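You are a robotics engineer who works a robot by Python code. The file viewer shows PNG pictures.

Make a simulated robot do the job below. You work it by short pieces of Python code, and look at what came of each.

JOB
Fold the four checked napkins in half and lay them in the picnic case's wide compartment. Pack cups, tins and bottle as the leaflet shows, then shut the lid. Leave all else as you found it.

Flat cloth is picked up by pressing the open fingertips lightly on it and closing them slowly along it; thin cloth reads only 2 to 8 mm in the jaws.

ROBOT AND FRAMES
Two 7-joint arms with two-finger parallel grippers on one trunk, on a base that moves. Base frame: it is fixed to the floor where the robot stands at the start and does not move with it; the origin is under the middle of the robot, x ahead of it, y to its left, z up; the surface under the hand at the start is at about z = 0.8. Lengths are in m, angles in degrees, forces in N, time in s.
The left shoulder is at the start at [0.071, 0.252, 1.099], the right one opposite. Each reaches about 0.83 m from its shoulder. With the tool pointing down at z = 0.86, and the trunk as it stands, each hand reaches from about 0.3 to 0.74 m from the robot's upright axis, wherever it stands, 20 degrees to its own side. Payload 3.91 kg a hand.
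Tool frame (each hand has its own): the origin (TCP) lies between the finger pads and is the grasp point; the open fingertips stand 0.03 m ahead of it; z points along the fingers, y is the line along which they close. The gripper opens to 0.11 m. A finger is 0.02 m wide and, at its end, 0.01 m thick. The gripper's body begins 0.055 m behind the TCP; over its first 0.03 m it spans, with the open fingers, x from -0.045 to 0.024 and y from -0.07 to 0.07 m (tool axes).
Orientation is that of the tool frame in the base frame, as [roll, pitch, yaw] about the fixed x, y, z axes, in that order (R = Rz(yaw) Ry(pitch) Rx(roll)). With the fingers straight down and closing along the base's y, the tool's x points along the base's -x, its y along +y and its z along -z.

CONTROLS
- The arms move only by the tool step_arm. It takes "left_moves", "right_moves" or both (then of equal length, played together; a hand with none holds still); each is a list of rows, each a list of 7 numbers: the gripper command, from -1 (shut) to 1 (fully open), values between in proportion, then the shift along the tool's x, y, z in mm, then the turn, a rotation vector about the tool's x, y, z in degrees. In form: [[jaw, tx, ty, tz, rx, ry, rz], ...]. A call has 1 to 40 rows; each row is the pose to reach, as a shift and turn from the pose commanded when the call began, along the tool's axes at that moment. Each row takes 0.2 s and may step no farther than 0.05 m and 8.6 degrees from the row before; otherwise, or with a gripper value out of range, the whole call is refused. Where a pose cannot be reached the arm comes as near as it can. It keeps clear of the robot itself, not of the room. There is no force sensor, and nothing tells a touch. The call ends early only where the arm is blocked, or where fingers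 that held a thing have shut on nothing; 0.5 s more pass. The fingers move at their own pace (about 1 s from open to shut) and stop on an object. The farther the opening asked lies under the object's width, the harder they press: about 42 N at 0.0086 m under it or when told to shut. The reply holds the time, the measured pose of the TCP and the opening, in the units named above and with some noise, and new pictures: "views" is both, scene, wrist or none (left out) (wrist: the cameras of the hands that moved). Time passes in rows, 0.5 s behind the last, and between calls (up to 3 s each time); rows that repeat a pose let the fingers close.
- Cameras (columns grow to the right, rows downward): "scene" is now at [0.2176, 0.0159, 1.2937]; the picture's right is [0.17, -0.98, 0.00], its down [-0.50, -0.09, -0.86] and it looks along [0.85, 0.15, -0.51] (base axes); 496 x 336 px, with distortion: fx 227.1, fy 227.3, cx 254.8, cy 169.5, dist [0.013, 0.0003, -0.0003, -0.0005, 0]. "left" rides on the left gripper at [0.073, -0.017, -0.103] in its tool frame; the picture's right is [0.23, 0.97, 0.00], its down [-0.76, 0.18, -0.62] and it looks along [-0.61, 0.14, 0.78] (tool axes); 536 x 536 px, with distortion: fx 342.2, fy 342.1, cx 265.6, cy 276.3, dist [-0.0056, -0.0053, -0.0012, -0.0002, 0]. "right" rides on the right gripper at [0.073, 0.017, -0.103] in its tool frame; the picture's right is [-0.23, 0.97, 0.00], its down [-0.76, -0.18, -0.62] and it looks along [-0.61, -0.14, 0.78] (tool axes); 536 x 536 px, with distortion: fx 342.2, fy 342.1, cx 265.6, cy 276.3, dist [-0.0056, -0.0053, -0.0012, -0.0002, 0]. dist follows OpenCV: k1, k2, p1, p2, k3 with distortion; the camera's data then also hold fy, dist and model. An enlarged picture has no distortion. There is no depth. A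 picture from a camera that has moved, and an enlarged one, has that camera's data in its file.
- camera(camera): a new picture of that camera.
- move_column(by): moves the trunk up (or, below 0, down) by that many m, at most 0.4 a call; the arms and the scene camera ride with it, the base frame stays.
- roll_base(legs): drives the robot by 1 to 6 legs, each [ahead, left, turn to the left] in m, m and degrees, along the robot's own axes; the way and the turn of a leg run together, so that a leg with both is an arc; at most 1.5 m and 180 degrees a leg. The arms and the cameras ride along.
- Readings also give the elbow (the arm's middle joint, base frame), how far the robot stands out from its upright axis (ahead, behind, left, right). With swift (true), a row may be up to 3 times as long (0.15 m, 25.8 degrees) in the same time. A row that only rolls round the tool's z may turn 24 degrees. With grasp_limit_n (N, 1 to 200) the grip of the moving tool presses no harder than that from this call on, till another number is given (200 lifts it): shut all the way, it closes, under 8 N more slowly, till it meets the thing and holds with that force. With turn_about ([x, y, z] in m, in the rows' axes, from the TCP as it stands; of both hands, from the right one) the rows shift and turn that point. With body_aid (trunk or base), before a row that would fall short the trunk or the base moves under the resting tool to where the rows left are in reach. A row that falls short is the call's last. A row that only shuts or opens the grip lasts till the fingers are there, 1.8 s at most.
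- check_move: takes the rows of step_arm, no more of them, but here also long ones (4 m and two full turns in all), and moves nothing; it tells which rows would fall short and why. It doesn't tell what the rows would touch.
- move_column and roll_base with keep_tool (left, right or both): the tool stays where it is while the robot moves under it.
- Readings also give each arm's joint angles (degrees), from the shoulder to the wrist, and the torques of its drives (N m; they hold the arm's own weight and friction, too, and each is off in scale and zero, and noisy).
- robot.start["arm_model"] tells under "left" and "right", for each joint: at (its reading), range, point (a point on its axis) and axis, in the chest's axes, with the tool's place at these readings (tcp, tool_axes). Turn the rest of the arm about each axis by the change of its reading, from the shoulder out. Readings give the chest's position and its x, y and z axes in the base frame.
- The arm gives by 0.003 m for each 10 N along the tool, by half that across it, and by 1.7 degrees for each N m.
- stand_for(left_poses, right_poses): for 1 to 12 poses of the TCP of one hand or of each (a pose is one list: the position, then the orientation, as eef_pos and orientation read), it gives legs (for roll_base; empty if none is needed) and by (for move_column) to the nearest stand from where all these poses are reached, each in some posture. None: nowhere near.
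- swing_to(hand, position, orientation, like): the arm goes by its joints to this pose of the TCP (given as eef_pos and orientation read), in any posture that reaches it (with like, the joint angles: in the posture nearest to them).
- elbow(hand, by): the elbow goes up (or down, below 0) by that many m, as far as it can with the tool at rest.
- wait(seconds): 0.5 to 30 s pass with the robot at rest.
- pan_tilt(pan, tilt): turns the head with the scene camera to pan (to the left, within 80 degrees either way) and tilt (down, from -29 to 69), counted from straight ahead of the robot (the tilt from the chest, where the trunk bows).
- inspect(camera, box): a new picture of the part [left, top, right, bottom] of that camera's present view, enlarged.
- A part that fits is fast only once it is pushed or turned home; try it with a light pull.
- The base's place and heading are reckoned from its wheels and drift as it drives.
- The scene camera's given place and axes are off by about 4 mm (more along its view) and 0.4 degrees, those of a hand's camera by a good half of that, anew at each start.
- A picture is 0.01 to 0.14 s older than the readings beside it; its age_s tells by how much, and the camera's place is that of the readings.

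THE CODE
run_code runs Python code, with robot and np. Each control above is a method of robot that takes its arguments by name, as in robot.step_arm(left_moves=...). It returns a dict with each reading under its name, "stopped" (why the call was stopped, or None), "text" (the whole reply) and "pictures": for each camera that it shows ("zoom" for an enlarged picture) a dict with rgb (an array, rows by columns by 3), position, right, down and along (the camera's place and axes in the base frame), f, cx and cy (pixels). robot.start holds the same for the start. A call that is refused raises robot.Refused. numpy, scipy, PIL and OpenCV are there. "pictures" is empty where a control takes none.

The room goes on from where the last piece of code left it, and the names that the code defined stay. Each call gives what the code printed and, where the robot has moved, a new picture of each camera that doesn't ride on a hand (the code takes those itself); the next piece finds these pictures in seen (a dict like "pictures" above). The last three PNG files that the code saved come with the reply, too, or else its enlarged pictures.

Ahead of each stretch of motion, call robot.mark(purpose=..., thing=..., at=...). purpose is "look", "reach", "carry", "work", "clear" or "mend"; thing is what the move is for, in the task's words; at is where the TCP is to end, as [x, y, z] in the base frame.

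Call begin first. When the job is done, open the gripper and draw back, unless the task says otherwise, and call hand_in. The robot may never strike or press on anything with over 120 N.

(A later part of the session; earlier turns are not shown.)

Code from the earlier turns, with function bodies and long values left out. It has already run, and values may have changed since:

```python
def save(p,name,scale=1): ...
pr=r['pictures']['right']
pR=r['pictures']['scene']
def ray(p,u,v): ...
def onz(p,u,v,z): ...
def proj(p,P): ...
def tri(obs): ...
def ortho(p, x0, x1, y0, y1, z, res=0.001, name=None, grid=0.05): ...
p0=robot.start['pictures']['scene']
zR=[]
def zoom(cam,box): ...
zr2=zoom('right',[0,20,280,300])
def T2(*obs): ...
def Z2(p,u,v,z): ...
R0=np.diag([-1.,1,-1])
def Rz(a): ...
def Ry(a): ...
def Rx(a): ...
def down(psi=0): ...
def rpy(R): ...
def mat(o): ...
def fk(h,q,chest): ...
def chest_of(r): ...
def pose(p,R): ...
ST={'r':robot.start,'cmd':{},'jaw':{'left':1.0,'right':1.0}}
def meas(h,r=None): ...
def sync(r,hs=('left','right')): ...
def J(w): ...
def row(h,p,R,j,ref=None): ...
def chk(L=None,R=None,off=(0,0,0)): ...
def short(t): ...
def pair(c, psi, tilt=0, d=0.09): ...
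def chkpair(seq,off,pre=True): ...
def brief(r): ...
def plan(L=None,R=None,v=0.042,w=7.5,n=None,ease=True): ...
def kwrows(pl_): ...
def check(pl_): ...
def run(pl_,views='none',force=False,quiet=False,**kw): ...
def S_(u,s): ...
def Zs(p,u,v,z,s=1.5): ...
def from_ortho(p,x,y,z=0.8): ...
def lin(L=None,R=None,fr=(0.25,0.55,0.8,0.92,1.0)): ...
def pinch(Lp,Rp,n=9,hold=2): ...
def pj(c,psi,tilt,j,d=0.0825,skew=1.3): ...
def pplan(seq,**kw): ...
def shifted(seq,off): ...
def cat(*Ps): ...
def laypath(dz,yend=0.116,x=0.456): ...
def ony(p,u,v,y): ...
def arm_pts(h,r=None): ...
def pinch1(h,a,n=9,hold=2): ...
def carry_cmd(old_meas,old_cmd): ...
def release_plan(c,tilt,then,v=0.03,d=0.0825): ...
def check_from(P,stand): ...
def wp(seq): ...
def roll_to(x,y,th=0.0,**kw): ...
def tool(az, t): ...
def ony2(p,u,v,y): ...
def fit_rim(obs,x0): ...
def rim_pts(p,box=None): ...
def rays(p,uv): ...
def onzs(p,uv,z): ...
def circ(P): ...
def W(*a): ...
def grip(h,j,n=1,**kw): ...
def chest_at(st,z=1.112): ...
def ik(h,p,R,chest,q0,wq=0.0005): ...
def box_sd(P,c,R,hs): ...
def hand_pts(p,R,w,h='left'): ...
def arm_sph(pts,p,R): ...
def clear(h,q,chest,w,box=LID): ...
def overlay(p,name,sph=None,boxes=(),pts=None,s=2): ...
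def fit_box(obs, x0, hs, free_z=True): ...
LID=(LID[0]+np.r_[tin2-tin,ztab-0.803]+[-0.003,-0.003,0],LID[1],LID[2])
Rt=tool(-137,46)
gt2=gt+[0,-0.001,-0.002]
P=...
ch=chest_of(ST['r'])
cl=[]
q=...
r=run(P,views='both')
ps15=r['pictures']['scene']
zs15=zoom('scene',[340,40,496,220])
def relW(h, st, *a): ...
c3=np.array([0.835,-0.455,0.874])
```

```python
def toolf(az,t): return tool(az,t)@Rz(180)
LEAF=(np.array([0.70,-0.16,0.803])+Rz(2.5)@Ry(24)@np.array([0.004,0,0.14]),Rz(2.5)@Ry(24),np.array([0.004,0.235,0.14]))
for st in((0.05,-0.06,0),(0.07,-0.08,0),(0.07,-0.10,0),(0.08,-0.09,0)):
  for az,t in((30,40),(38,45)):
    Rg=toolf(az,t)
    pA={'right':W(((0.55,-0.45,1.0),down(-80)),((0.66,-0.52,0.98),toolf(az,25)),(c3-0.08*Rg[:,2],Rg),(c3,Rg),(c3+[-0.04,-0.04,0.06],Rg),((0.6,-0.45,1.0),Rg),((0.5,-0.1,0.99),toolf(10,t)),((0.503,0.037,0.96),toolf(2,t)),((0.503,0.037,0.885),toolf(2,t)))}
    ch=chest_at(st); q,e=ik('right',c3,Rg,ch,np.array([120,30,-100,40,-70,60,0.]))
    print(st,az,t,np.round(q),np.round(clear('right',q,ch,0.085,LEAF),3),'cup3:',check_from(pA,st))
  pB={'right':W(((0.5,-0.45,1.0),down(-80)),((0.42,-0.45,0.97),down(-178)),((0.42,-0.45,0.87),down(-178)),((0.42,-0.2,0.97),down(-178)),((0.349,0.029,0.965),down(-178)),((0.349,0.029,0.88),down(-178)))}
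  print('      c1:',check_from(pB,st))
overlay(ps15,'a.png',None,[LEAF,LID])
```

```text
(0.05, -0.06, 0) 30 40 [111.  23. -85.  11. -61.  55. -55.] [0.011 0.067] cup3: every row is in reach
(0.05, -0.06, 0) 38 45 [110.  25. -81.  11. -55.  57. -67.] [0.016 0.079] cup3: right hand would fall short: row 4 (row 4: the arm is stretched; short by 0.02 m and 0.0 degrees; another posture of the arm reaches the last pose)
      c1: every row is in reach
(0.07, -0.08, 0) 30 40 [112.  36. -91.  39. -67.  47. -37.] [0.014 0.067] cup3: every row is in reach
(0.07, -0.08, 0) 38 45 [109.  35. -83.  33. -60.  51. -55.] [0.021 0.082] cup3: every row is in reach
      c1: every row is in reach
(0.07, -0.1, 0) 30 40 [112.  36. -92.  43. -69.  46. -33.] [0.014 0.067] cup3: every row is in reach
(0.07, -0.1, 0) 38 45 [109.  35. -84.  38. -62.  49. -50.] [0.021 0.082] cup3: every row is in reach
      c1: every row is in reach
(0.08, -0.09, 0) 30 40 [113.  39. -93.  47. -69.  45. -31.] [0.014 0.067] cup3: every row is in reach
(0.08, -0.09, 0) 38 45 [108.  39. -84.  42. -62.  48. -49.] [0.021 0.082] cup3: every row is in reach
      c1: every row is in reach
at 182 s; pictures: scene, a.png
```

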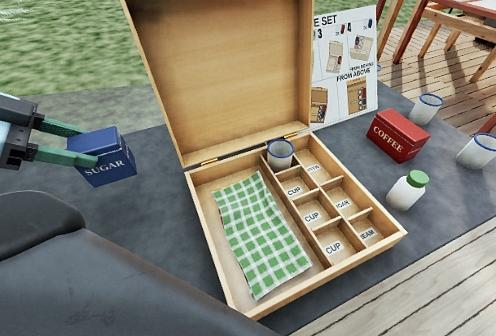

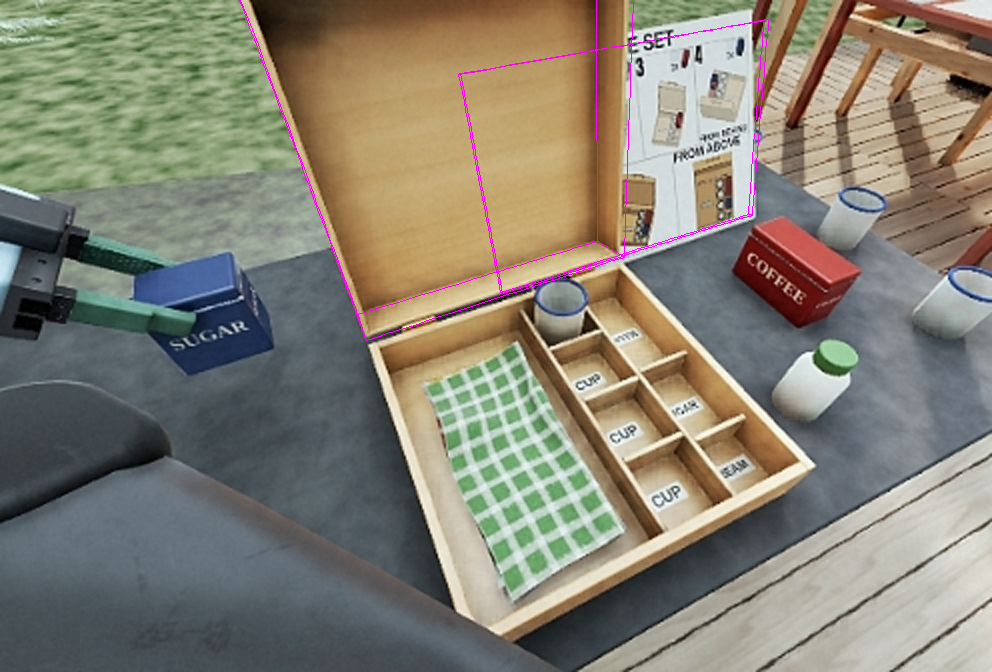

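```python
robot.mark(purpose='reach',thing='cup behind the leaflet',at=list(c3))
r=roll_to(0.07,-0.085,0); assert not r['stopped']
ps16=r['pictures']['scene']
zs16=zoom('scene',[100,140,360,336]); zs17=zoom('scene',[290,40,496,300]); save(zs17,'z.png',2)
ortho(zs16,0.27,0.68,-0.12,0.20,0.847,name='o1.png',res=0.0005,grid=0.02)
pr16=robot.camera(camera='right')['pictures']['right']; save(pr16,'r.png',1.5)
```

```text
t 185.9 stopped None base [0.0736, -0.0844, 0.5] chest [0.1259, -0.0836, 1.1123]
  left [0.3891, 0.3482, 0.9998] [-179.9, 46.0, 141.1] w 0.0559 q [96.7, 127.0, -72.0, 134.7, 131.5, -43.2, -46.8] tq [0.58, 4.28, 9.66, -1.7, 0.79, 0.65, 0.05]
  right [0.5012, -0.4233, 1.0209] [-179.8, -0.1, -179.9] w 0.0908 q [142.6, 69.2, -97.2, 117.8, -76.0, 99.1, -130.4] tq [11.13, -3.71, 6.8, -0.26, -0.16, 0.12, 0.13]
at 186 s; pictures: scene, z.png, o1.png, r.png
```

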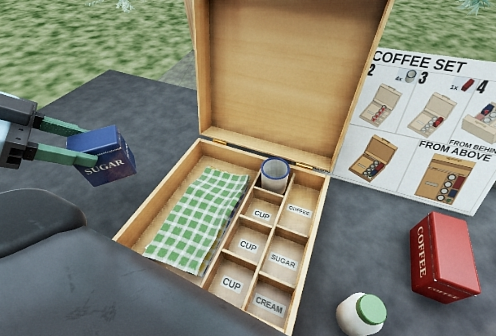

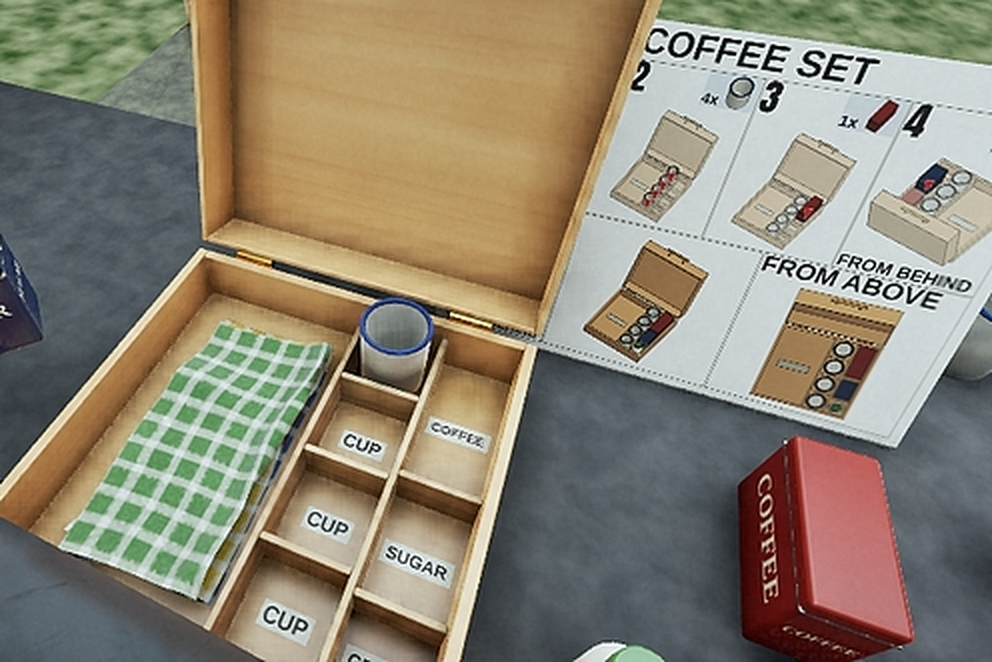

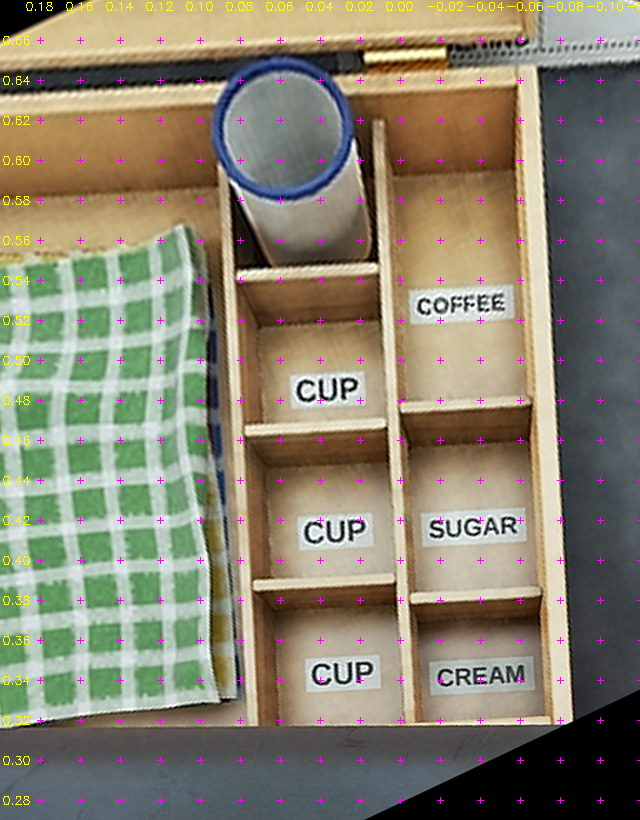

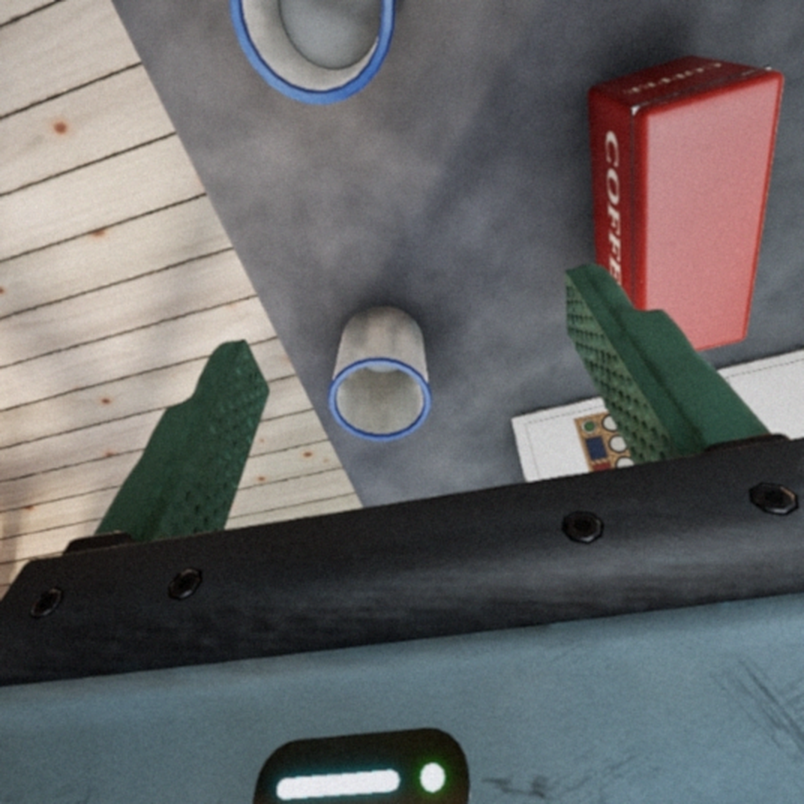

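```python
for z in(0.868,0.872,0.876): print(z,'cup2',circ(onzs(pr16,rim_pts(pr16,[215,232,293,298]),z)),'cup1',circ(onzs(pr16,rim_pts(pr16,[148,0,268,74]),z)))
print('leaflet corner',Zs(pr16,512,419,0.798),Z2(zs17,897,447,0.803))
c3=np.array([0.83,-0.447,0.872]); Rg=toolf(38,42)
P=plan(R=[((0.58,-0.47,1.02),Rz(-75)@R0,J(0.09)),((0.68,-0.52,1.0),toolf(45,25),J(0.09)),(c3-0.115*Rg[:,2],Rg,J(0.09))],v=0.04,w=8.2)
print(len(P['right']))
r=run(P,views='both'); pr17=r['pictures']['right']; overlay(pr17,'r.png',None,[LEAF],np.array([c3]),s=1.8)
```

```text
0.868 cup2 [ 0.6133 -0.4633  0.0299] cup1 [ 0.4209 -0.4414  0.03  ]
0.872 cup2 [ 0.6104 -0.4624  0.0294] cup1 [ 0.421  -0.4409  0.0295]
0.876 cup2 [ 0.6075 -0.4616  0.029 ] cup1 [ 0.4211 -0.4403  0.029 ]
leaflet corner [ 0.7055 -0.3777  0.798 ] [ 0.71   -0.3881  0.803 ]
22
t 190.9 stopped None base [0.0737, -0.0847, 0.5] chest [0.1261, -0.0842, 1.1129]
  left [0.3894, 0.3476, 0.9998] [-179.9, 45.9, 141.1] w 0.0559 q [96.7, 127.0, -72.1, 134.7, 131.4, -43.1, -46.9] tq [0.62, 4.75, 9.74, -1.79, 0.64, 0.68, 0.12]
  right [0.7699, -0.4949, 0.9569] [-179.6, -42.0, 37.9] w 0.0908 q [121.5, 55.2, -94.4, 63.4, -62.9, 52.6, -38.4] tq [16.75, -0.68, 7.11, 0.62, 0.08, -0.56, 0.09]
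  err right [ 0.5374 -0.5248 -0.5617]
at 191 s; pictures: scene, r.png
```

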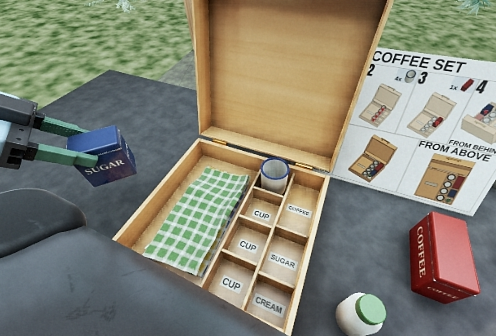

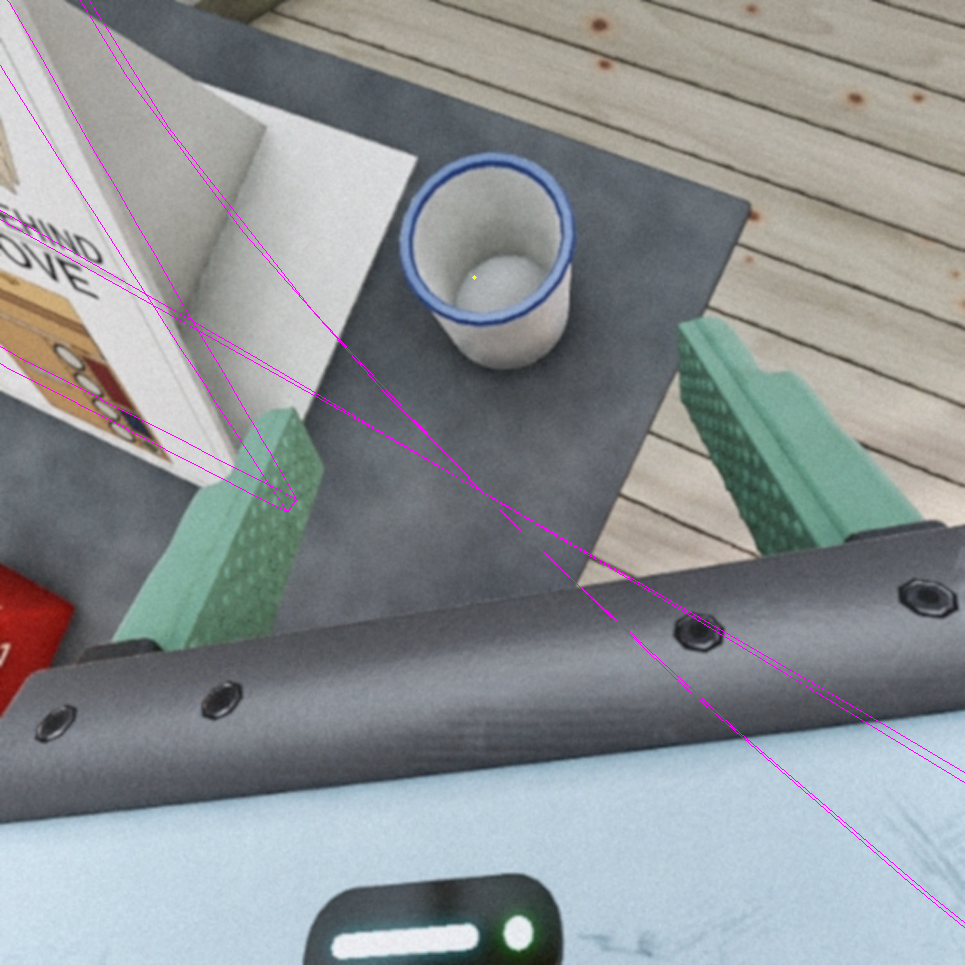

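```python
def cup_fit(p,box,zs=(0.868,0.872,0.876),rr=0.0294):
    pts=rim_pts(p,box); F=np.array([circ(onzs(p,pts,z)) for z in zs])
    z=np.polyval(np.polyfit(F[:,2],zs,1),rr); c=circ(onzs(p,pts,z)); return np.array([c[0],c[1],z]),F
c,F=cup_fit(pr17,[215,78,326,188]); print(c,F)
print('leaflet foot',Zs(pr17,417,157,0.80,1.8),Zs(pr17,305,412,0.80,1.8),'table corner',Zs(pr17,750,203,0.797,1.8))
g3=np.array([*circ(onzs(pr17,rim_pts(pr17,[215,78,326,188]),0.872))[:2],0.871])
q,e=ik('right',g3,Rg,chest_of(ST['r']),np.array(ST['r']['right_joint angles'])); print(g3,q,e,clear('right',q,chest_of(ST['r']),0.085,LEAF))
r=run(plan(R=[(g3-0.045*Rg[:,2],Rg,J(0.088)),(g3,Rg,J(0.082))],v=0.025),views='wrist'); save(r['pictures']['right'],'r.png',1.3)
```

```text
[ 0.8453 -0.4425  0.8676] [[ 0.8452 -0.4427  0.0293]
 [ 0.8438 -0.4441  0.0288]
 [ 0.8424 -0.4455  0.0282]]
leaflet foot [ 0.8914 -0.3685  0.8   ] [ 0.7568 -0.3777  0.8   ] table corner [ 0.934  -0.5193  0.797 ]
[ 0.8438 -0.4441  0.871 ] [110.7534  32.4931 -89.5055  30.986  -57.5426  51.3606 -52.863 ] 0.0001760704377401262 (np.float64(0.013430509412082917), np.float64(0.06626560438530257))
t 192.6 stopped None base [0.0737, -0.0846, 0.5] chest [0.1263, -0.0841, 1.1128]
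  left [0.3895, 0.3477, 0.9998] [-179.9, 45.9, 141.1] w 0.0559 q [96.7, 127.0, -72.1, 134.7, 131.4, -43.1, -46.9] tq [0.6, 4.37, 10.05, -1.78, 0.75, 0.63, 0.11]
  right [0.844, -0.444, 0.8699] [-179.8, -41.8, 37.8] w 0.0813 q [110.7, 32.1, -89.2, 30.3, -57.8, 51.7, -52.9] tq [20.92, 0.48, 3.81, 1.13, 0.21, -0.49, 0.12]
  err right [ 0.2074  0.1005 -1.1   ]
at 193 s; pictures: scene, r.png
```

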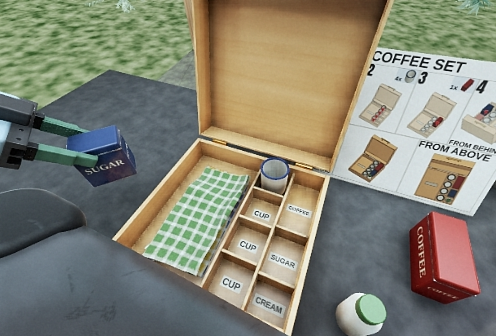

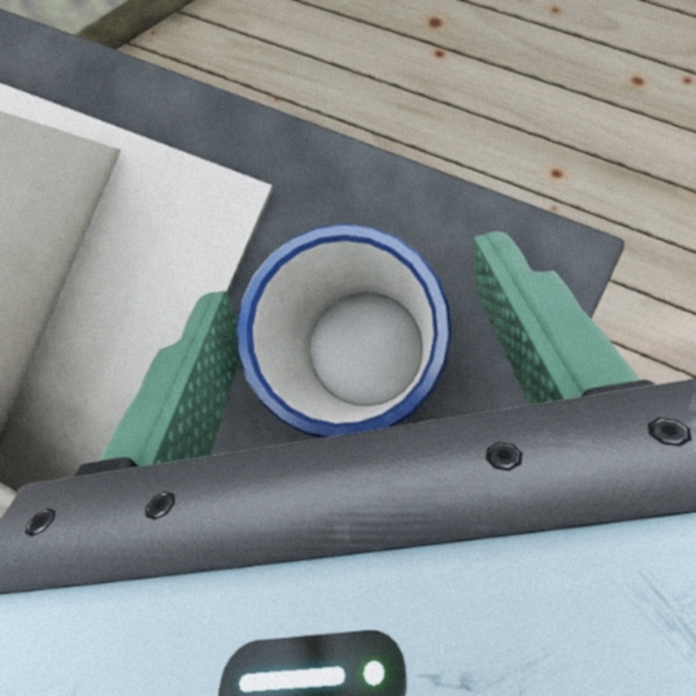

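```python
print(cup_fit(r['pictures']['right'],[178,168,352,340]))
r=grip('right',-1,grasp_limit_n=15,quiet=True); print(r['right_width'])
assert 0.055<r['right_width']<0.068
robot.mark(purpose='carry',thing='cup',at=[0.505,0.044,0.883])
P=plan(R=[(g3+[-0.025,-0.025,0.055],Rg,-1),((0.69,-0.485,0.985),toolf(32,42),-1),((0.57,-0.36,0.99),toolf(20,42),-1),((0.51,-0.1,0.985),toolf(7,42),-1),((0.50,0.04,0.965),toolf(3.4,42),-1)],v=0.043)
q=np.array(ST['r']['right_joint angles']); ch=chest_of(ST['r']); cl=[]
for p,R,j in P['right']:
    q,e=ik('right',p,R,ch,q); cl.append(min(*clear('right',q,ch,0.06,LEAF),*clear('right',q,ch,0.06,LID)))
print(np.round(cl,3)); assert min(cl)>0.008
r=run(P,views='both'); pr18=r['pictures']['right']; save(pr18,'r.png',1.4)
ortho(pr18,0.40,0.64,-0.09,0.15,0.843,name='o1.png',res=0.0003,grid=0.02)
```

```text
(array([ 0.8462, -0.4416,  0.8659]), array([[ 0.8462, -0.442 ,  0.0289],
       [ 0.8461, -0.4428,  0.028 ],
       [ 0.846 , -0.4437,  0.0271]]))
0.0616
[0.017 0.033 0.036 0.039 0.067 0.097 0.12  0.133 0.143 0.159 0.171 0.182 0.165 0.142 0.125 0.12  0.121 0.117 0.117 0.116 0.115]
t 199.3 stopped None base [0.0737, -0.0846, 0.5] chest [0.1264, -0.084, 1.1112]
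  left [0.3894, 0.3477, 0.9998] [-179.9, 45.9, 141.1] w 0.0559 q [96.8, 127.1, -71.8, 134.7, 131.6, -43.3, -46.8] tq [0.78, 4.67, 9.76, -1.74, 0.72, 0.62, 0.09]
  right [0.4997, 0.0402, 0.9649] [-180.0, -42.1, 3.3] w 0.0616 q [130.9, -8.1, -96.9, 106.2, -120.8, 94.7, 112.4] tq [13.68, 1.38, 7.64, -0.26, -0.84, 0.31, 0.13]
  err right [-0.3  0.2 -0.1]
at 199 s; pictures: scene, r.png, o1.png
```

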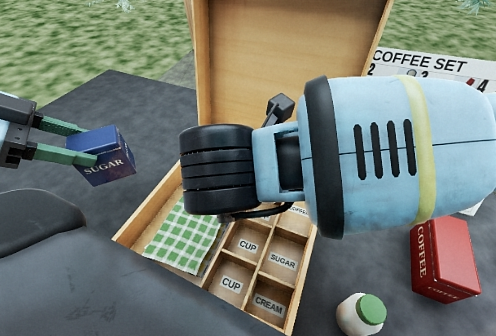

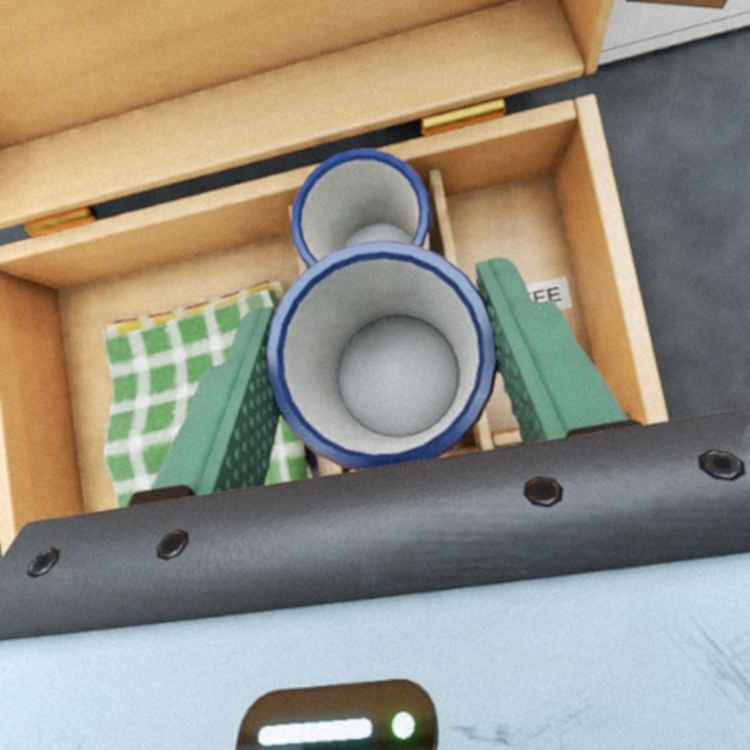

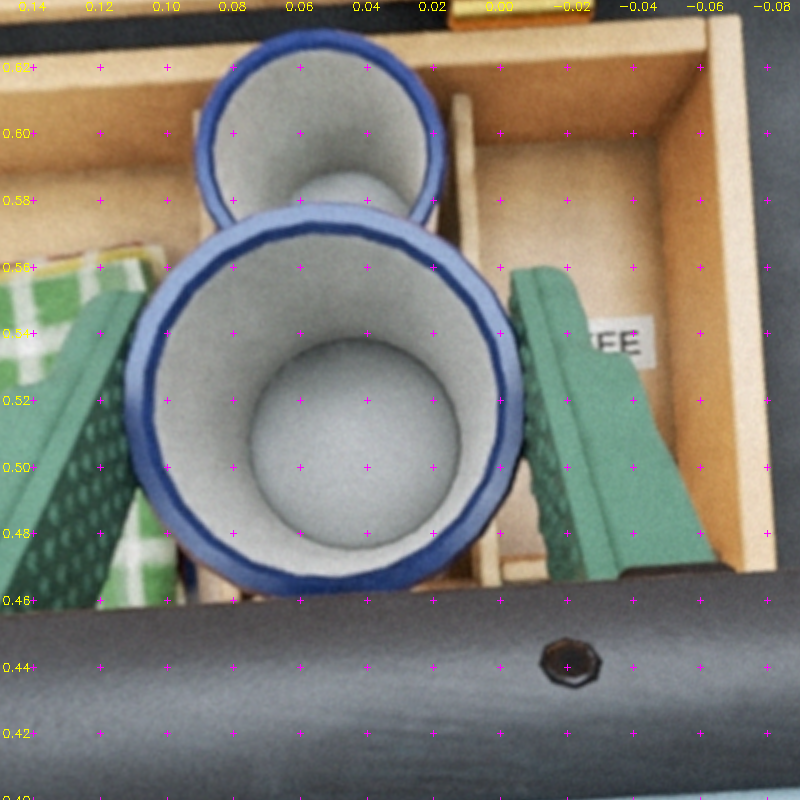

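```python
Rp_=toolf(3.4,42)
r=run(plan(R=[((0.494,0.047,0.935),Rp_,-1),((0.494,0.047,0.884),Rp_,-1)],v=0.018),views='both'); save(r['pictures']['right'],'r.png',1.4)
```

```text
t 200.9 stopped None base [0.0737, -0.0847, 0.5] chest [0.1258, -0.0842, 1.1119]
  left [0.3891, 0.3476, 1.0] [-179.9, 45.9, 141.1] w 0.0559 q [96.7, 127.0, -71.9, 134.7, 131.5, -43.2, -46.8] tq [0.16, 4.24, 9.81, -1.56, 0.6, 0.68, 0.13]
  right [0.4936, 0.047, 0.8863] [-180.0, -42.3, 3.4] w 0.0616 q [124.0, -11.5, -106.0, 104.0, -128.4, 91.1, 117.8] tq [10.91, -0.01, 4.56, 0.9, 0.14, 0.1, 0.14]
  err right [-0.4  0.   2.3]
at 201 s; pictures: scene, r.png
```

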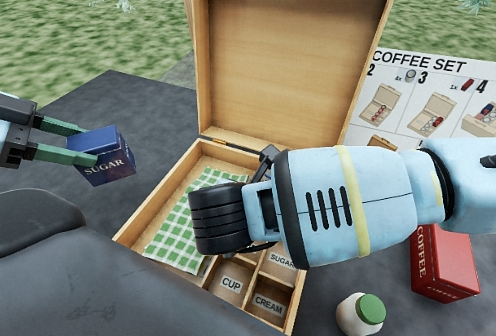

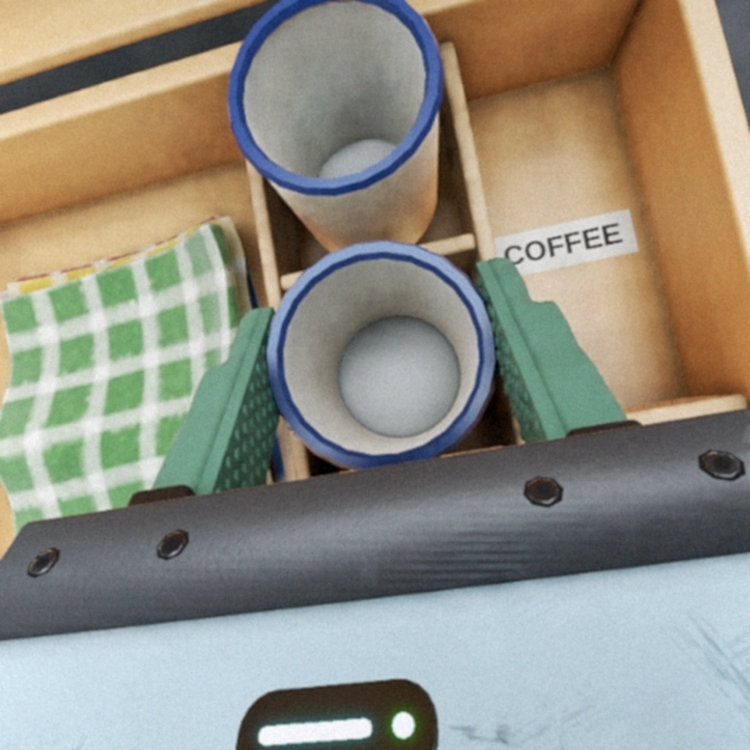

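```python
def release_then(h,w,wps,n=2,**kw):
    p,R=meas(h)[0],ST['cmd'][h][1]; p=np.r_[ST['cmd'][h][0][:2],max(p[2],ST['cmd'][h][0][2])]
    first={h:[(p,R,J(w))]*n}; keep=(ST['cmd'][h],ST['jaw'][h]); ST['cmd'][h]=(p,R); ST['jaw'][h]=J(w)
    P=plan(**{h[0].upper():wps},**kw); ST['cmd'][h],ST['jaw'][h]=keep
    return cat(first,P)
robot.mark(purpose='clear',thing='cup',at=[0.485,0.047,0.95])
Ru=toolf(3.4,0)
P=release_then('right',0.078,[((0.483,0.045,0.95),toolf(3.4,38),J(0.08)),((0.52,-0.15,0.98),toolf(3.4,20),J(0.085)),((0.60,-0.44,0.965),Ru,J(0.085)),((0.608,-0.462,0.935),Ru,J(0.085))],v=0.044)
A={'right':P['right'][:6]}; B={'right':P['right'][6:]}
robot.mark(purpose='reach',thing='cup',at=[0.608,-0.462,0.869])
r=run(P,views='both'); pr19=r['pictures']['right']; save(pr19,'r.png',1.4)
save(zoom('scene',[200,130,350,320]),'z.png',2)
```

```text
t 205.7 stopped None base [0.0737, -0.0847, 0.5] chest [0.1261, -0.084, 1.1128]
  left [0.3895, 0.3476, 0.9998] [-179.9, 45.9, 141.1] w 0.0559 q [96.7, 127.0, -72.1, 134.7, 131.4, -43.1, -46.8] tq [0.45, 4.48, 10.21, -1.63, 0.63, 0.68, 0.12]
  right [0.6083, -0.4623, 0.9342] [-180.0, 0.1, 3.5] w 0.0844 q [121.6, 60.5, -89.2, 94.1, -88.8, 92.6, 30.6] tq [15.15, -1.12, 7.48, 1.05, -0.17, 0.0, 0.11]
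  err right [ 0.3 -0.3 -0.8]
at 206 s; pictures: scene, r.png, z.png
```

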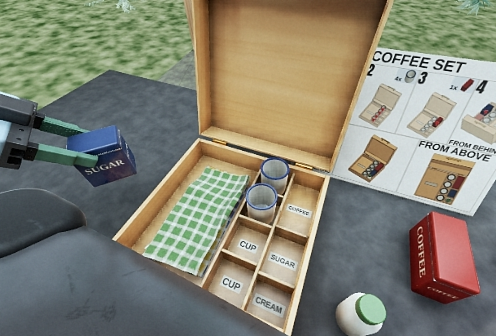

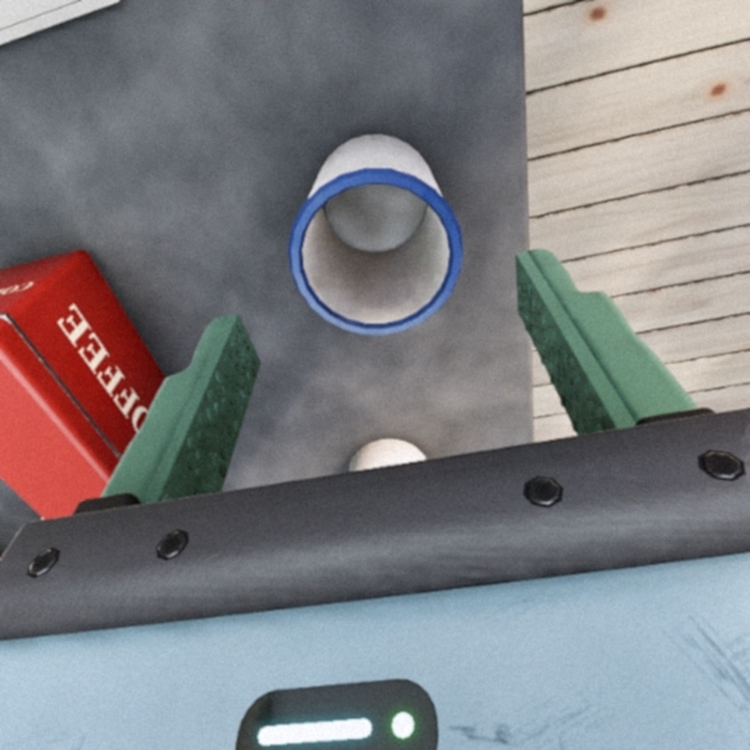

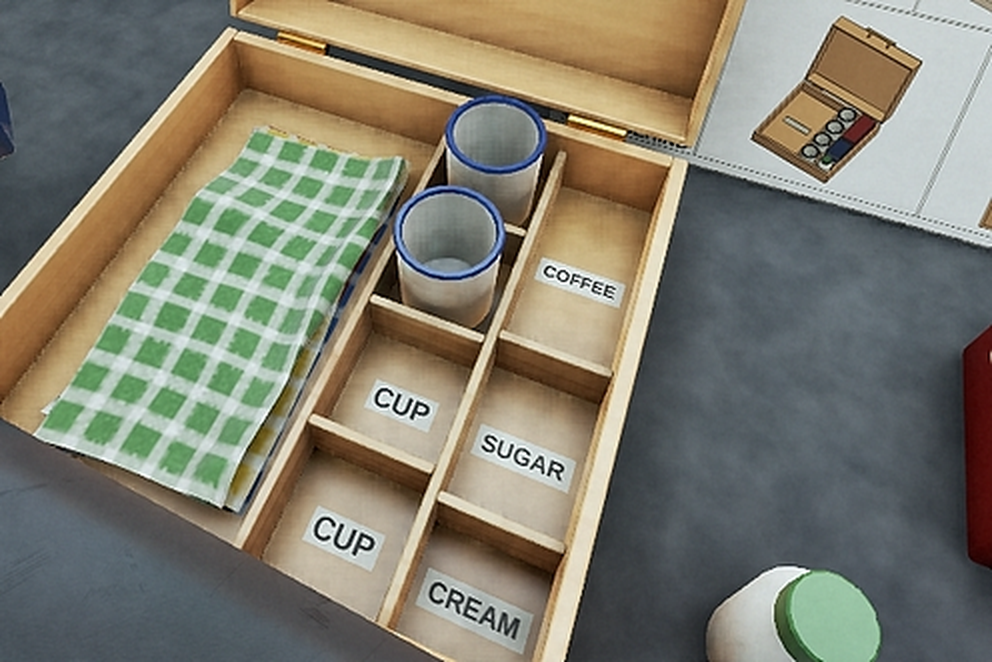

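```python
c,F=cup_fit(pr19,[200,112,338,245]); print(c,F)
g=np.array([c[0],c[1],0.869])
r=run(plan(R=[(g,Ru,J(0.08))],v=0.028),quiet=True)
r=grip('right',-1,grasp_limit_n=15,quiet=True); print(r['right_width'],r['right_eef_pos'])
assert 0.055<r['right_width']<0.068
robot.mark(purpose='carry',thing='cup',at=[0.42,0.043,0.884])
P=plan(R=[(g+[-0.005,0.005,0.075],Ru,-1),((0.53,-0.33,0.985),Ru,-1),((0.44,-0.08,0.98),Ru,-1),((0.42,0.04,0.955),Ru,-1)],v=0.044)
r=run(P,views='both'); pr20=r['pictures']['right']; save(pr20,'r.png',1.4)
ortho(pr20,0.28,0.52,-0.09,0.15,0.843,name='o1.png',res=0.0003,grid=0.02)
```

```text
[ 0.6104 -0.4653  0.8714] [[ 0.609  -0.465   0.03  ]
 [ 0.6107 -0.4653  0.0293]
 [ 0.6124 -0.4656  0.0286]]
0.0608 [0.6107, -0.4645, 0.8688]
t 213.0 stopped None base [0.0737, -0.0847, 0.5] chest [0.1263, -0.0844, 1.1117]
  left [0.3895, 0.3475, 0.9998] [-179.9, 45.9, 141.1] w 0.0559 q [96.8, 127.0, -71.9, 134.7, 131.6, -43.2, -46.8] tq [0.56, 4.6, 10.05, -1.53, 0.72, 0.65, 0.1]
  right [0.4195, 0.0399, 0.9553] [-179.9, 0.1, 3.6] w 0.0608 q [127.7, -6.7, -89.3, 97.6, -82.0, 88.7, 101.1] tq [14.23, 1.39, 7.81, 0.53, -0.2, -0.07, 0.09]
  err right [-0.5 -0.1  0.3]
at 213 s; pictures: scene, r.png, o1.png
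```

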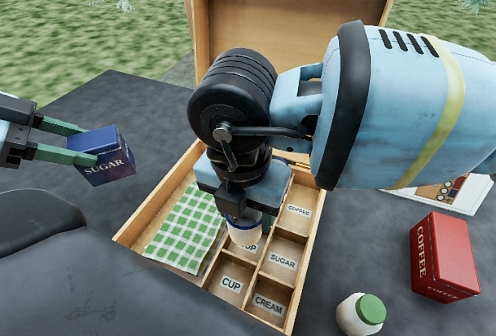

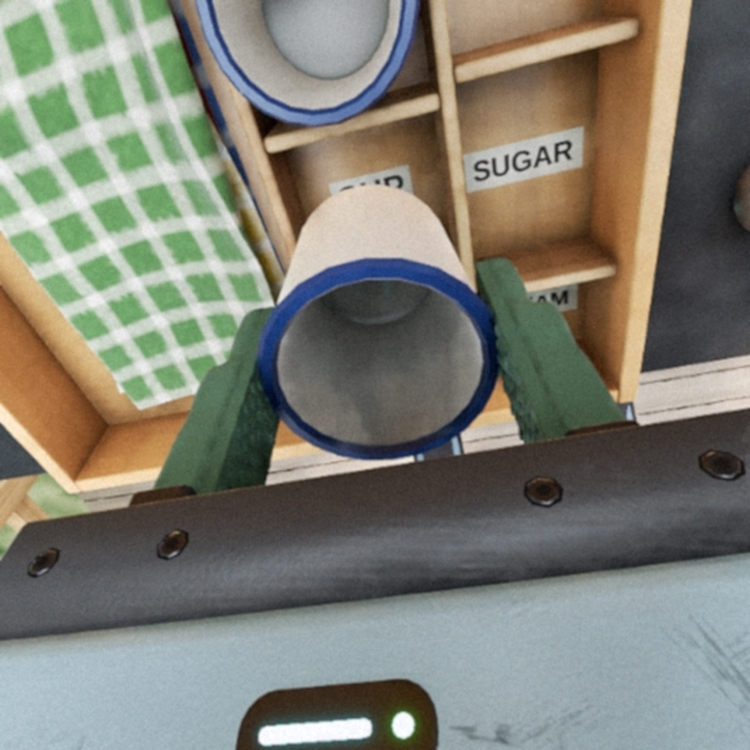

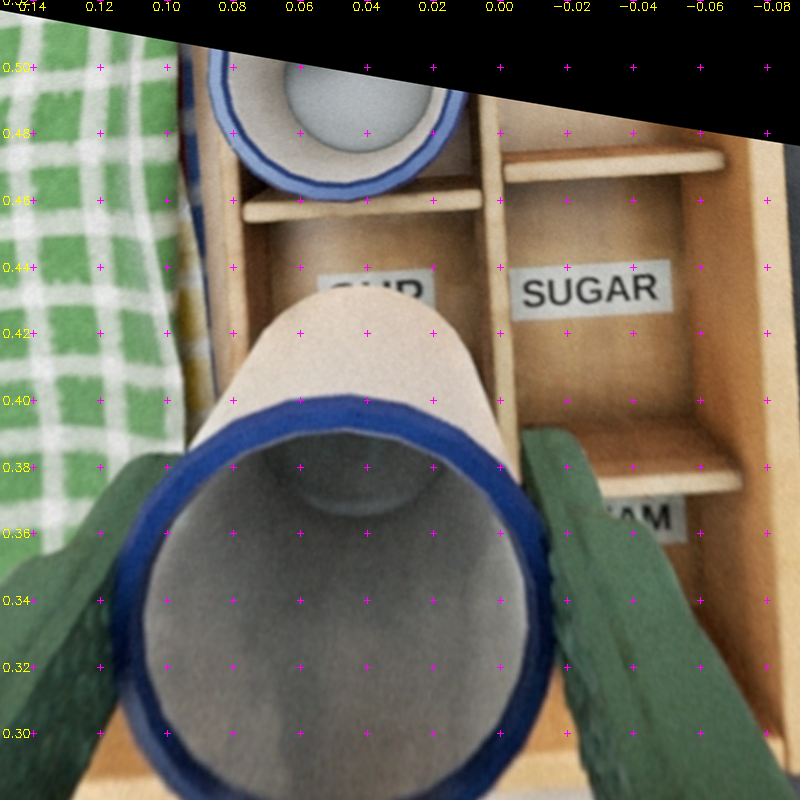

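```python
r=run(plan(R=[((0.420,0.042,0.93),Ru,-1),((0.420,0.042,0.881),Ru,-1)],v=0.018),views='wrist'); save(r['pictures']['right'],'r.png',1.2)
```

```text
t 214.7 stopped None base [0.0737, -0.0846, 0.5] chest [0.126, -0.0841, 1.113]
  left [0.3894, 0.3476, 0.9999] [-179.9, 45.9, 141.1] w 0.0559 q [96.7, 127.0, -72.1, 134.7, 131.4, -43.1, -46.8] tq [0.47, 4.51, 10.06, -1.45, 0.65, 0.65, 0.07]
  right [0.42, 0.0423, 0.8821] [-179.8, 0.2, 3.6] w 0.0608 q [121.8, -7.5, -97.0, 97.3, -88.6, 82.2, 101.5] tq [13.95, -0.42, 6.5, 0.27, -0.04, 0.28, 0.1]
  err right [0.  0.3 1.1]
at 215 s; pictures: scene, r.png
```

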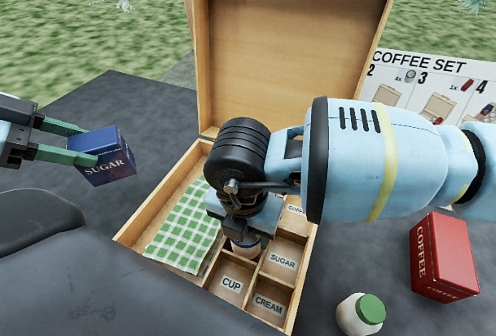

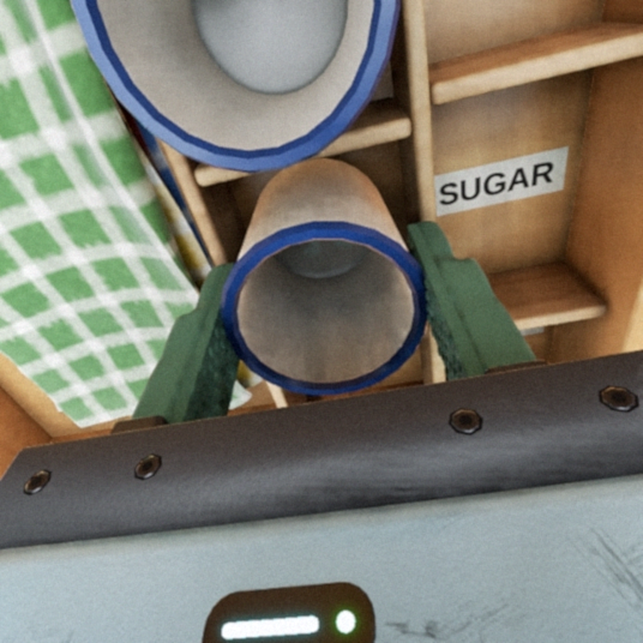

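```python
def run_marked(P,k,m1,m2,**kw):
    robot.mark(**m1); 
    return run(P,**kw)
robot.mark(purpose='reach',thing='cup',at=[0.421,-0.443,0.869])
P=release_then('right',0.076,[((0.42,0.04,0.95),Ru,J(0.078)),((0.42,-0.12,0.975),Ru,J(0.085)),((0.421,-0.41,0.965),Ru,J(0.085)),((0.421,-0.443,0.935),Ru,J(0.085))],v=0.044)
r=run(P,views='both'); pr21=r['pictures']['right']; save(pr21,'r.png',1.2)
c,F=cup_fit(pr21,[190,100,350,260]); print(c,F)
```

```text
t 218.9 stopped None base [0.0737, -0.0846, 0.5] chest [0.1262, -0.084, 1.1126]
  left [0.3895, 0.3477, 0.9998] [-179.9, 45.9, 141.1] w 0.0559 q [96.7, 127.0, -72.0, 134.7, 131.5, -43.1, -46.8] tq [0.21, 4.38, 10.13, -1.62, 0.62, 0.65, 0.12]
  right [0.4207, -0.4427, 0.9351] [-179.9, 0.0, 3.6] w 0.0836 q [119.8, 85.1, -85.4, 136.1, -86.5, 93.2, 47.9] tq [6.91, -1.35, 6.13, 0.08, -0.21, 0.13, 0.09]
  err right [-0.3  0.3  0.1]
[ 0.4196 -0.4436  0.873 ] [[ 0.4173 -0.4432  0.0303]
 [ 0.4191 -0.4435  0.0296]
 [ 0.4209 -0.4438  0.0289]]
at 219 s; pictures: scene, r.png
```

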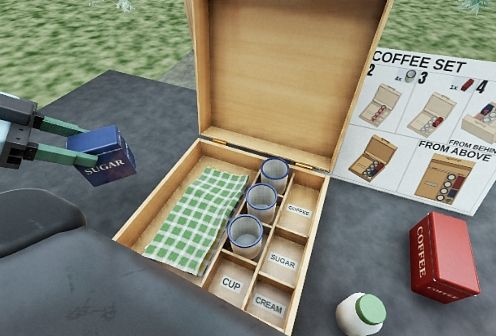

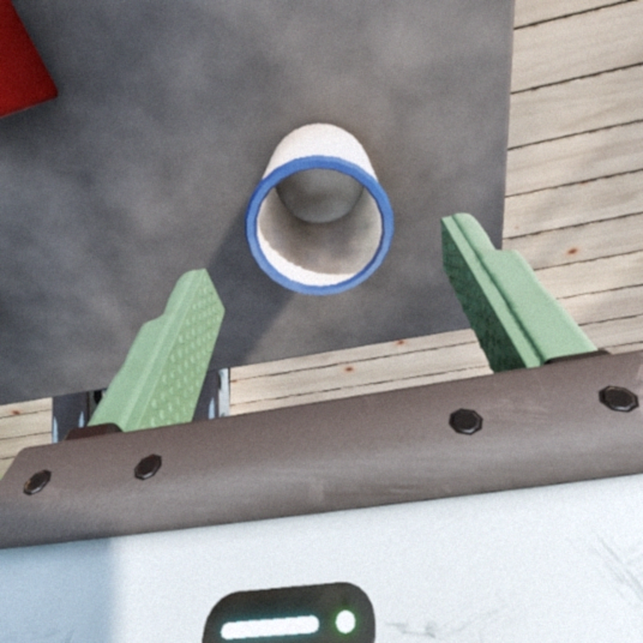

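```python
g=np.array([c[0],c[1],0.870])
carry=[(g+[0.008,0.005,0.075],Ru,-1),((0.44,-0.30,0.985),Ru,-1),((0.41,-0.10,0.98),Ru,-1),((0.355,0.015,0.965),Ru,-1),((0.344,0.035,0.948),Ru,-1)]
t_=check(plan(R=[(g,Ru,0)]+carry+[((0.344,0.035,0.88),Ru,-1)],v=0.044)); print(t_); assert 'every' in t_
r=run(plan(R=[(g,Ru,J(0.08))],v=0.028),quiet=True)
r=grip('right',-1,grasp_limit_n=15,quiet=True); print(r['right_width'],r['right_eef_pos'])
assert 0.055<r['right_width']<0.068
robot.mark(purpose='carry',thing='cup',at=[0.344,0.035,0.883])
r=run(plan(R=carry,v=0.044),views='both'); pr22=r['pictures']['right']; save(pr22,'r.png',1.4)
ortho(pr22,0.22,0.46,-0.09,0.15,0.843,name='o1.png',res=0.0003,grid=0.02)
```

```text
every row is in reach
0.06 [0.4192, -0.4434, 0.87]
t 226.3 stopped None base [0.0737, -0.0847, 0.5] chest [0.1261, -0.0841, 1.1128]
  left [0.3895, 0.3475, 0.9998] [-179.9, 45.9, 141.1] w 0.0559 q [96.5, 127.0, -72.0, 134.7, 131.6, -43.0, -47.0] tq [0.82, 4.39, 9.85, -1.68, 0.67, 0.61, 0.11]
  right [0.3437, 0.0346, 0.9484] [-179.8, 0.1, 3.6] w 0.06 q [129.0, -9.3, -89.7, 108.9, -81.5, 85.6, 114.9] tq [12.87, 1.59, 7.8, -0.19, -0.2, 0.06, 0.06]
  err right [-0.3 -0.4  0.4]
at 226 s; pictures: scene, r.png, o1.png
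```

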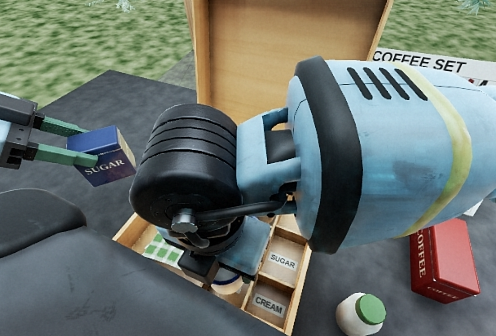

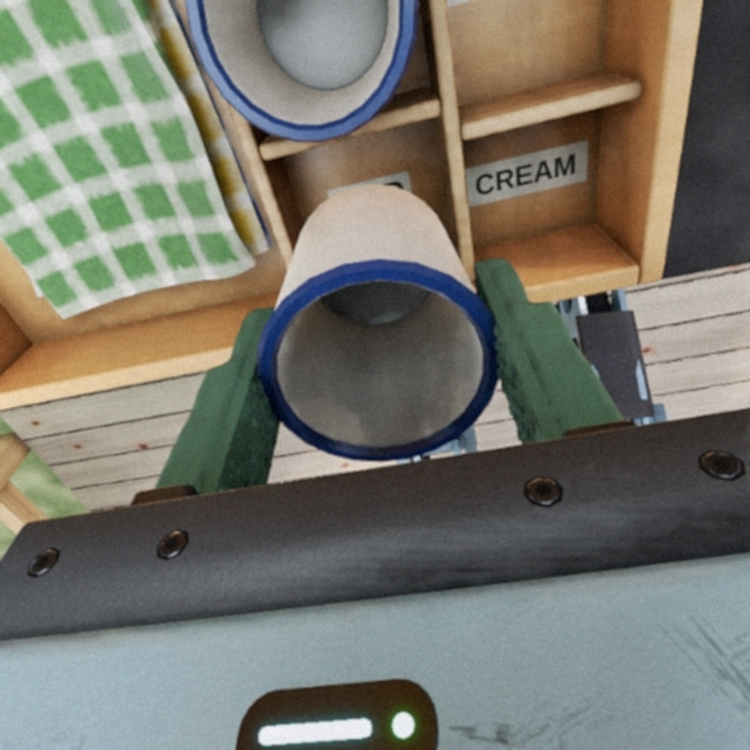

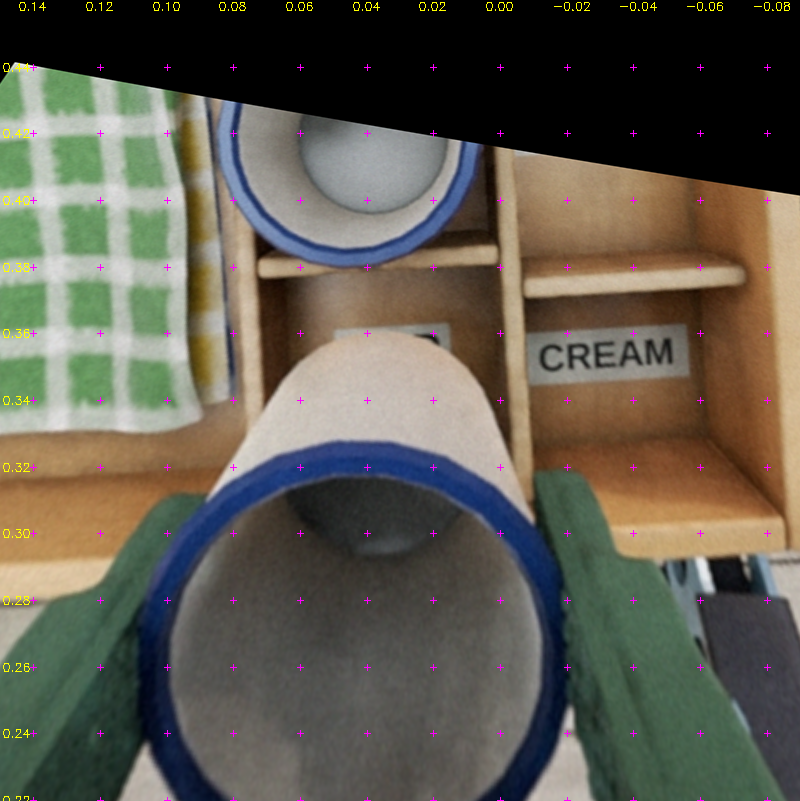

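```python
r=run(plan(R=[((0.3435,0.036,0.925),Ru,-1),((0.3435,0.036,0.8815),Ru,-1)],v=0.018),views='wrist'); save(r['pictures']['right'],'r.png',1.2)
for z in(0.878,0.882):
    A,B,C=Zs(pr16,647,110,z),Zs(pr16,782,71,z),Zs(pr16,748,341,z); print(z,A,B,C,np.linalg.norm(A-B),np.linalg.norm(C-B),(A+C)/2,np.degrees(np.arctan2(*(C-B)[1::-1])))
print('bottom',Zs(pr16,590,90,0.798),Zs(pr16,695,56,0.798))
print('scene',[Z2(zs17,u,v,0.884) for u,v in((792,438),(880,455),(913,643),(803,613))])
```

```text
t 228.0 stopped None base [0.0737, -0.0846, 0.5] chest [0.1261, -0.084, 1.1127]
  left [0.3894, 0.3477, 0.9999] [-179.9, 45.9, 141.1] w 0.0559 q [96.7, 127.0, -72.0, 134.7, 131.4, -43.2, -46.8] tq [0.67, 4.75, 9.8, -1.5, 0.66, 0.67, 0.07]
  right [0.3432, 0.0365, 0.8817] [-179.7, 0.2, 3.6] w 0.06 q [123.8, -10.5, -97.9, 108.7, -88.8, 80.1, 115.7] tq [12.31, -0.12, 6.54, 0.99, -0.2, 0.05, 0.08]
  err right [-0.3  0.5  0.2]
0.878 [ 0.484 -0.315  0.878] [ 0.4816 -0.2627  0.878 ] [ 0.6112 -0.2534  0.878 ] 0.05235450853895564 0.12990567176105786 [ 0.5476 -0.2842  0.878 ] 4.072327684247087
0.882 [ 0.4831 -0.3165  0.882 ] [ 0.4807 -0.265   0.882 ] [ 0.6082 -0.2559  0.882 ] 0.05150182924679017 0.12778994420794615 [ 0.5456 -0.2862  0.882 ] 4.072327684247126
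bottom [ 0.4855 -0.3155  0.798 ] [ 0.482  -0.2618  0.798 ]
scene [array([ 0.6085, -0.2591,  0.884 ]), array([ 0.6204, -0.3171,  0.884 ]), array([ 0.4858, -0.3213,  0.884 ]), array([ 0.4763, -0.2627,  0.884 ])]
at 228 s; pictures: scene, r.png
```

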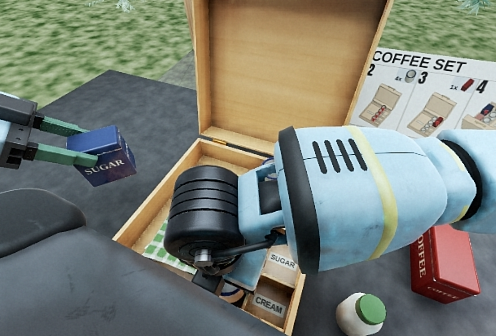

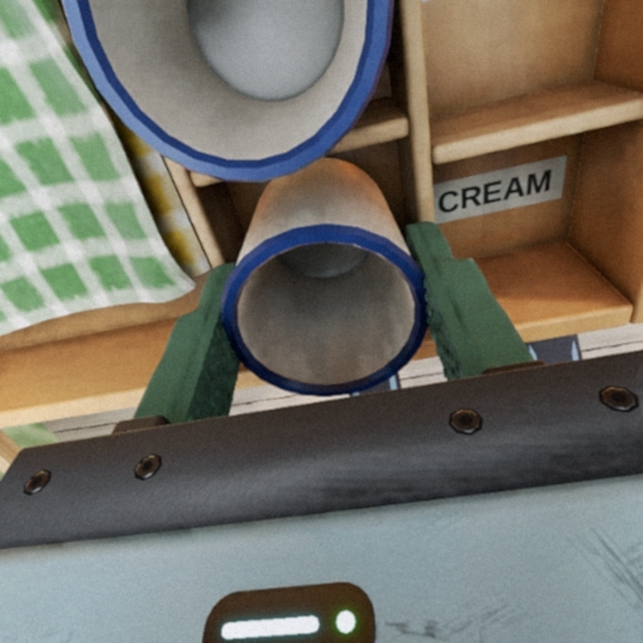

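```python
robot.mark(purpose='reach',thing='coffee tin',at=[0.547,-0.285,0.885])
Rc=toolf(4,0)
P=release_then('right',0.076,[((0.345,0.033,0.948),Ru,J(0.078)),((0.42,-0.09,0.975),Ru,J(0.08)),((0.535,-0.27,0.965),Rc,J(0.08)),((0.547,-0.285,0.94),Rc,J(0.08))],v=0.044)
r=run(P,views='both'); pr23=r['pictures']['right']; save(pr23,'r.png',1.5)
ortho(pr23,0.45,0.66,-0.39,-0.18,0.879,name='o1.png',res=0.0003,grid=0.02)
save(zoom('scene',[200,130,350,330]),'z.png',2)
```

```text
t 231.8 stopped None base [0.0737, -0.0847, 0.5] chest [0.1263, -0.0843, 1.1116]
  left [0.3895, 0.3475, 0.9999] [-179.9, 45.9, 141.1] w 0.0559 q [96.8, 127.1, -71.8, 134.7, 131.6, -43.3, -46.8] tq [-0.07, 4.4, 10.09, -1.5, 0.64, 0.66, 0.1]
  right [0.5472, -0.2855, 0.9395] [-179.8, 0.3, 4.1] w 0.079 q [124.5, 46.7, -91.1, 112.4, -85.6, 90.9, 62.1] tq [15.1, -1.47, 7.16, 0.82, -0.2, 0.05, 0.12]
  err right [ 0.2 -0.5 -0.5]
at 232 s; pictures: scene, r.png, o1.png, z.png
```

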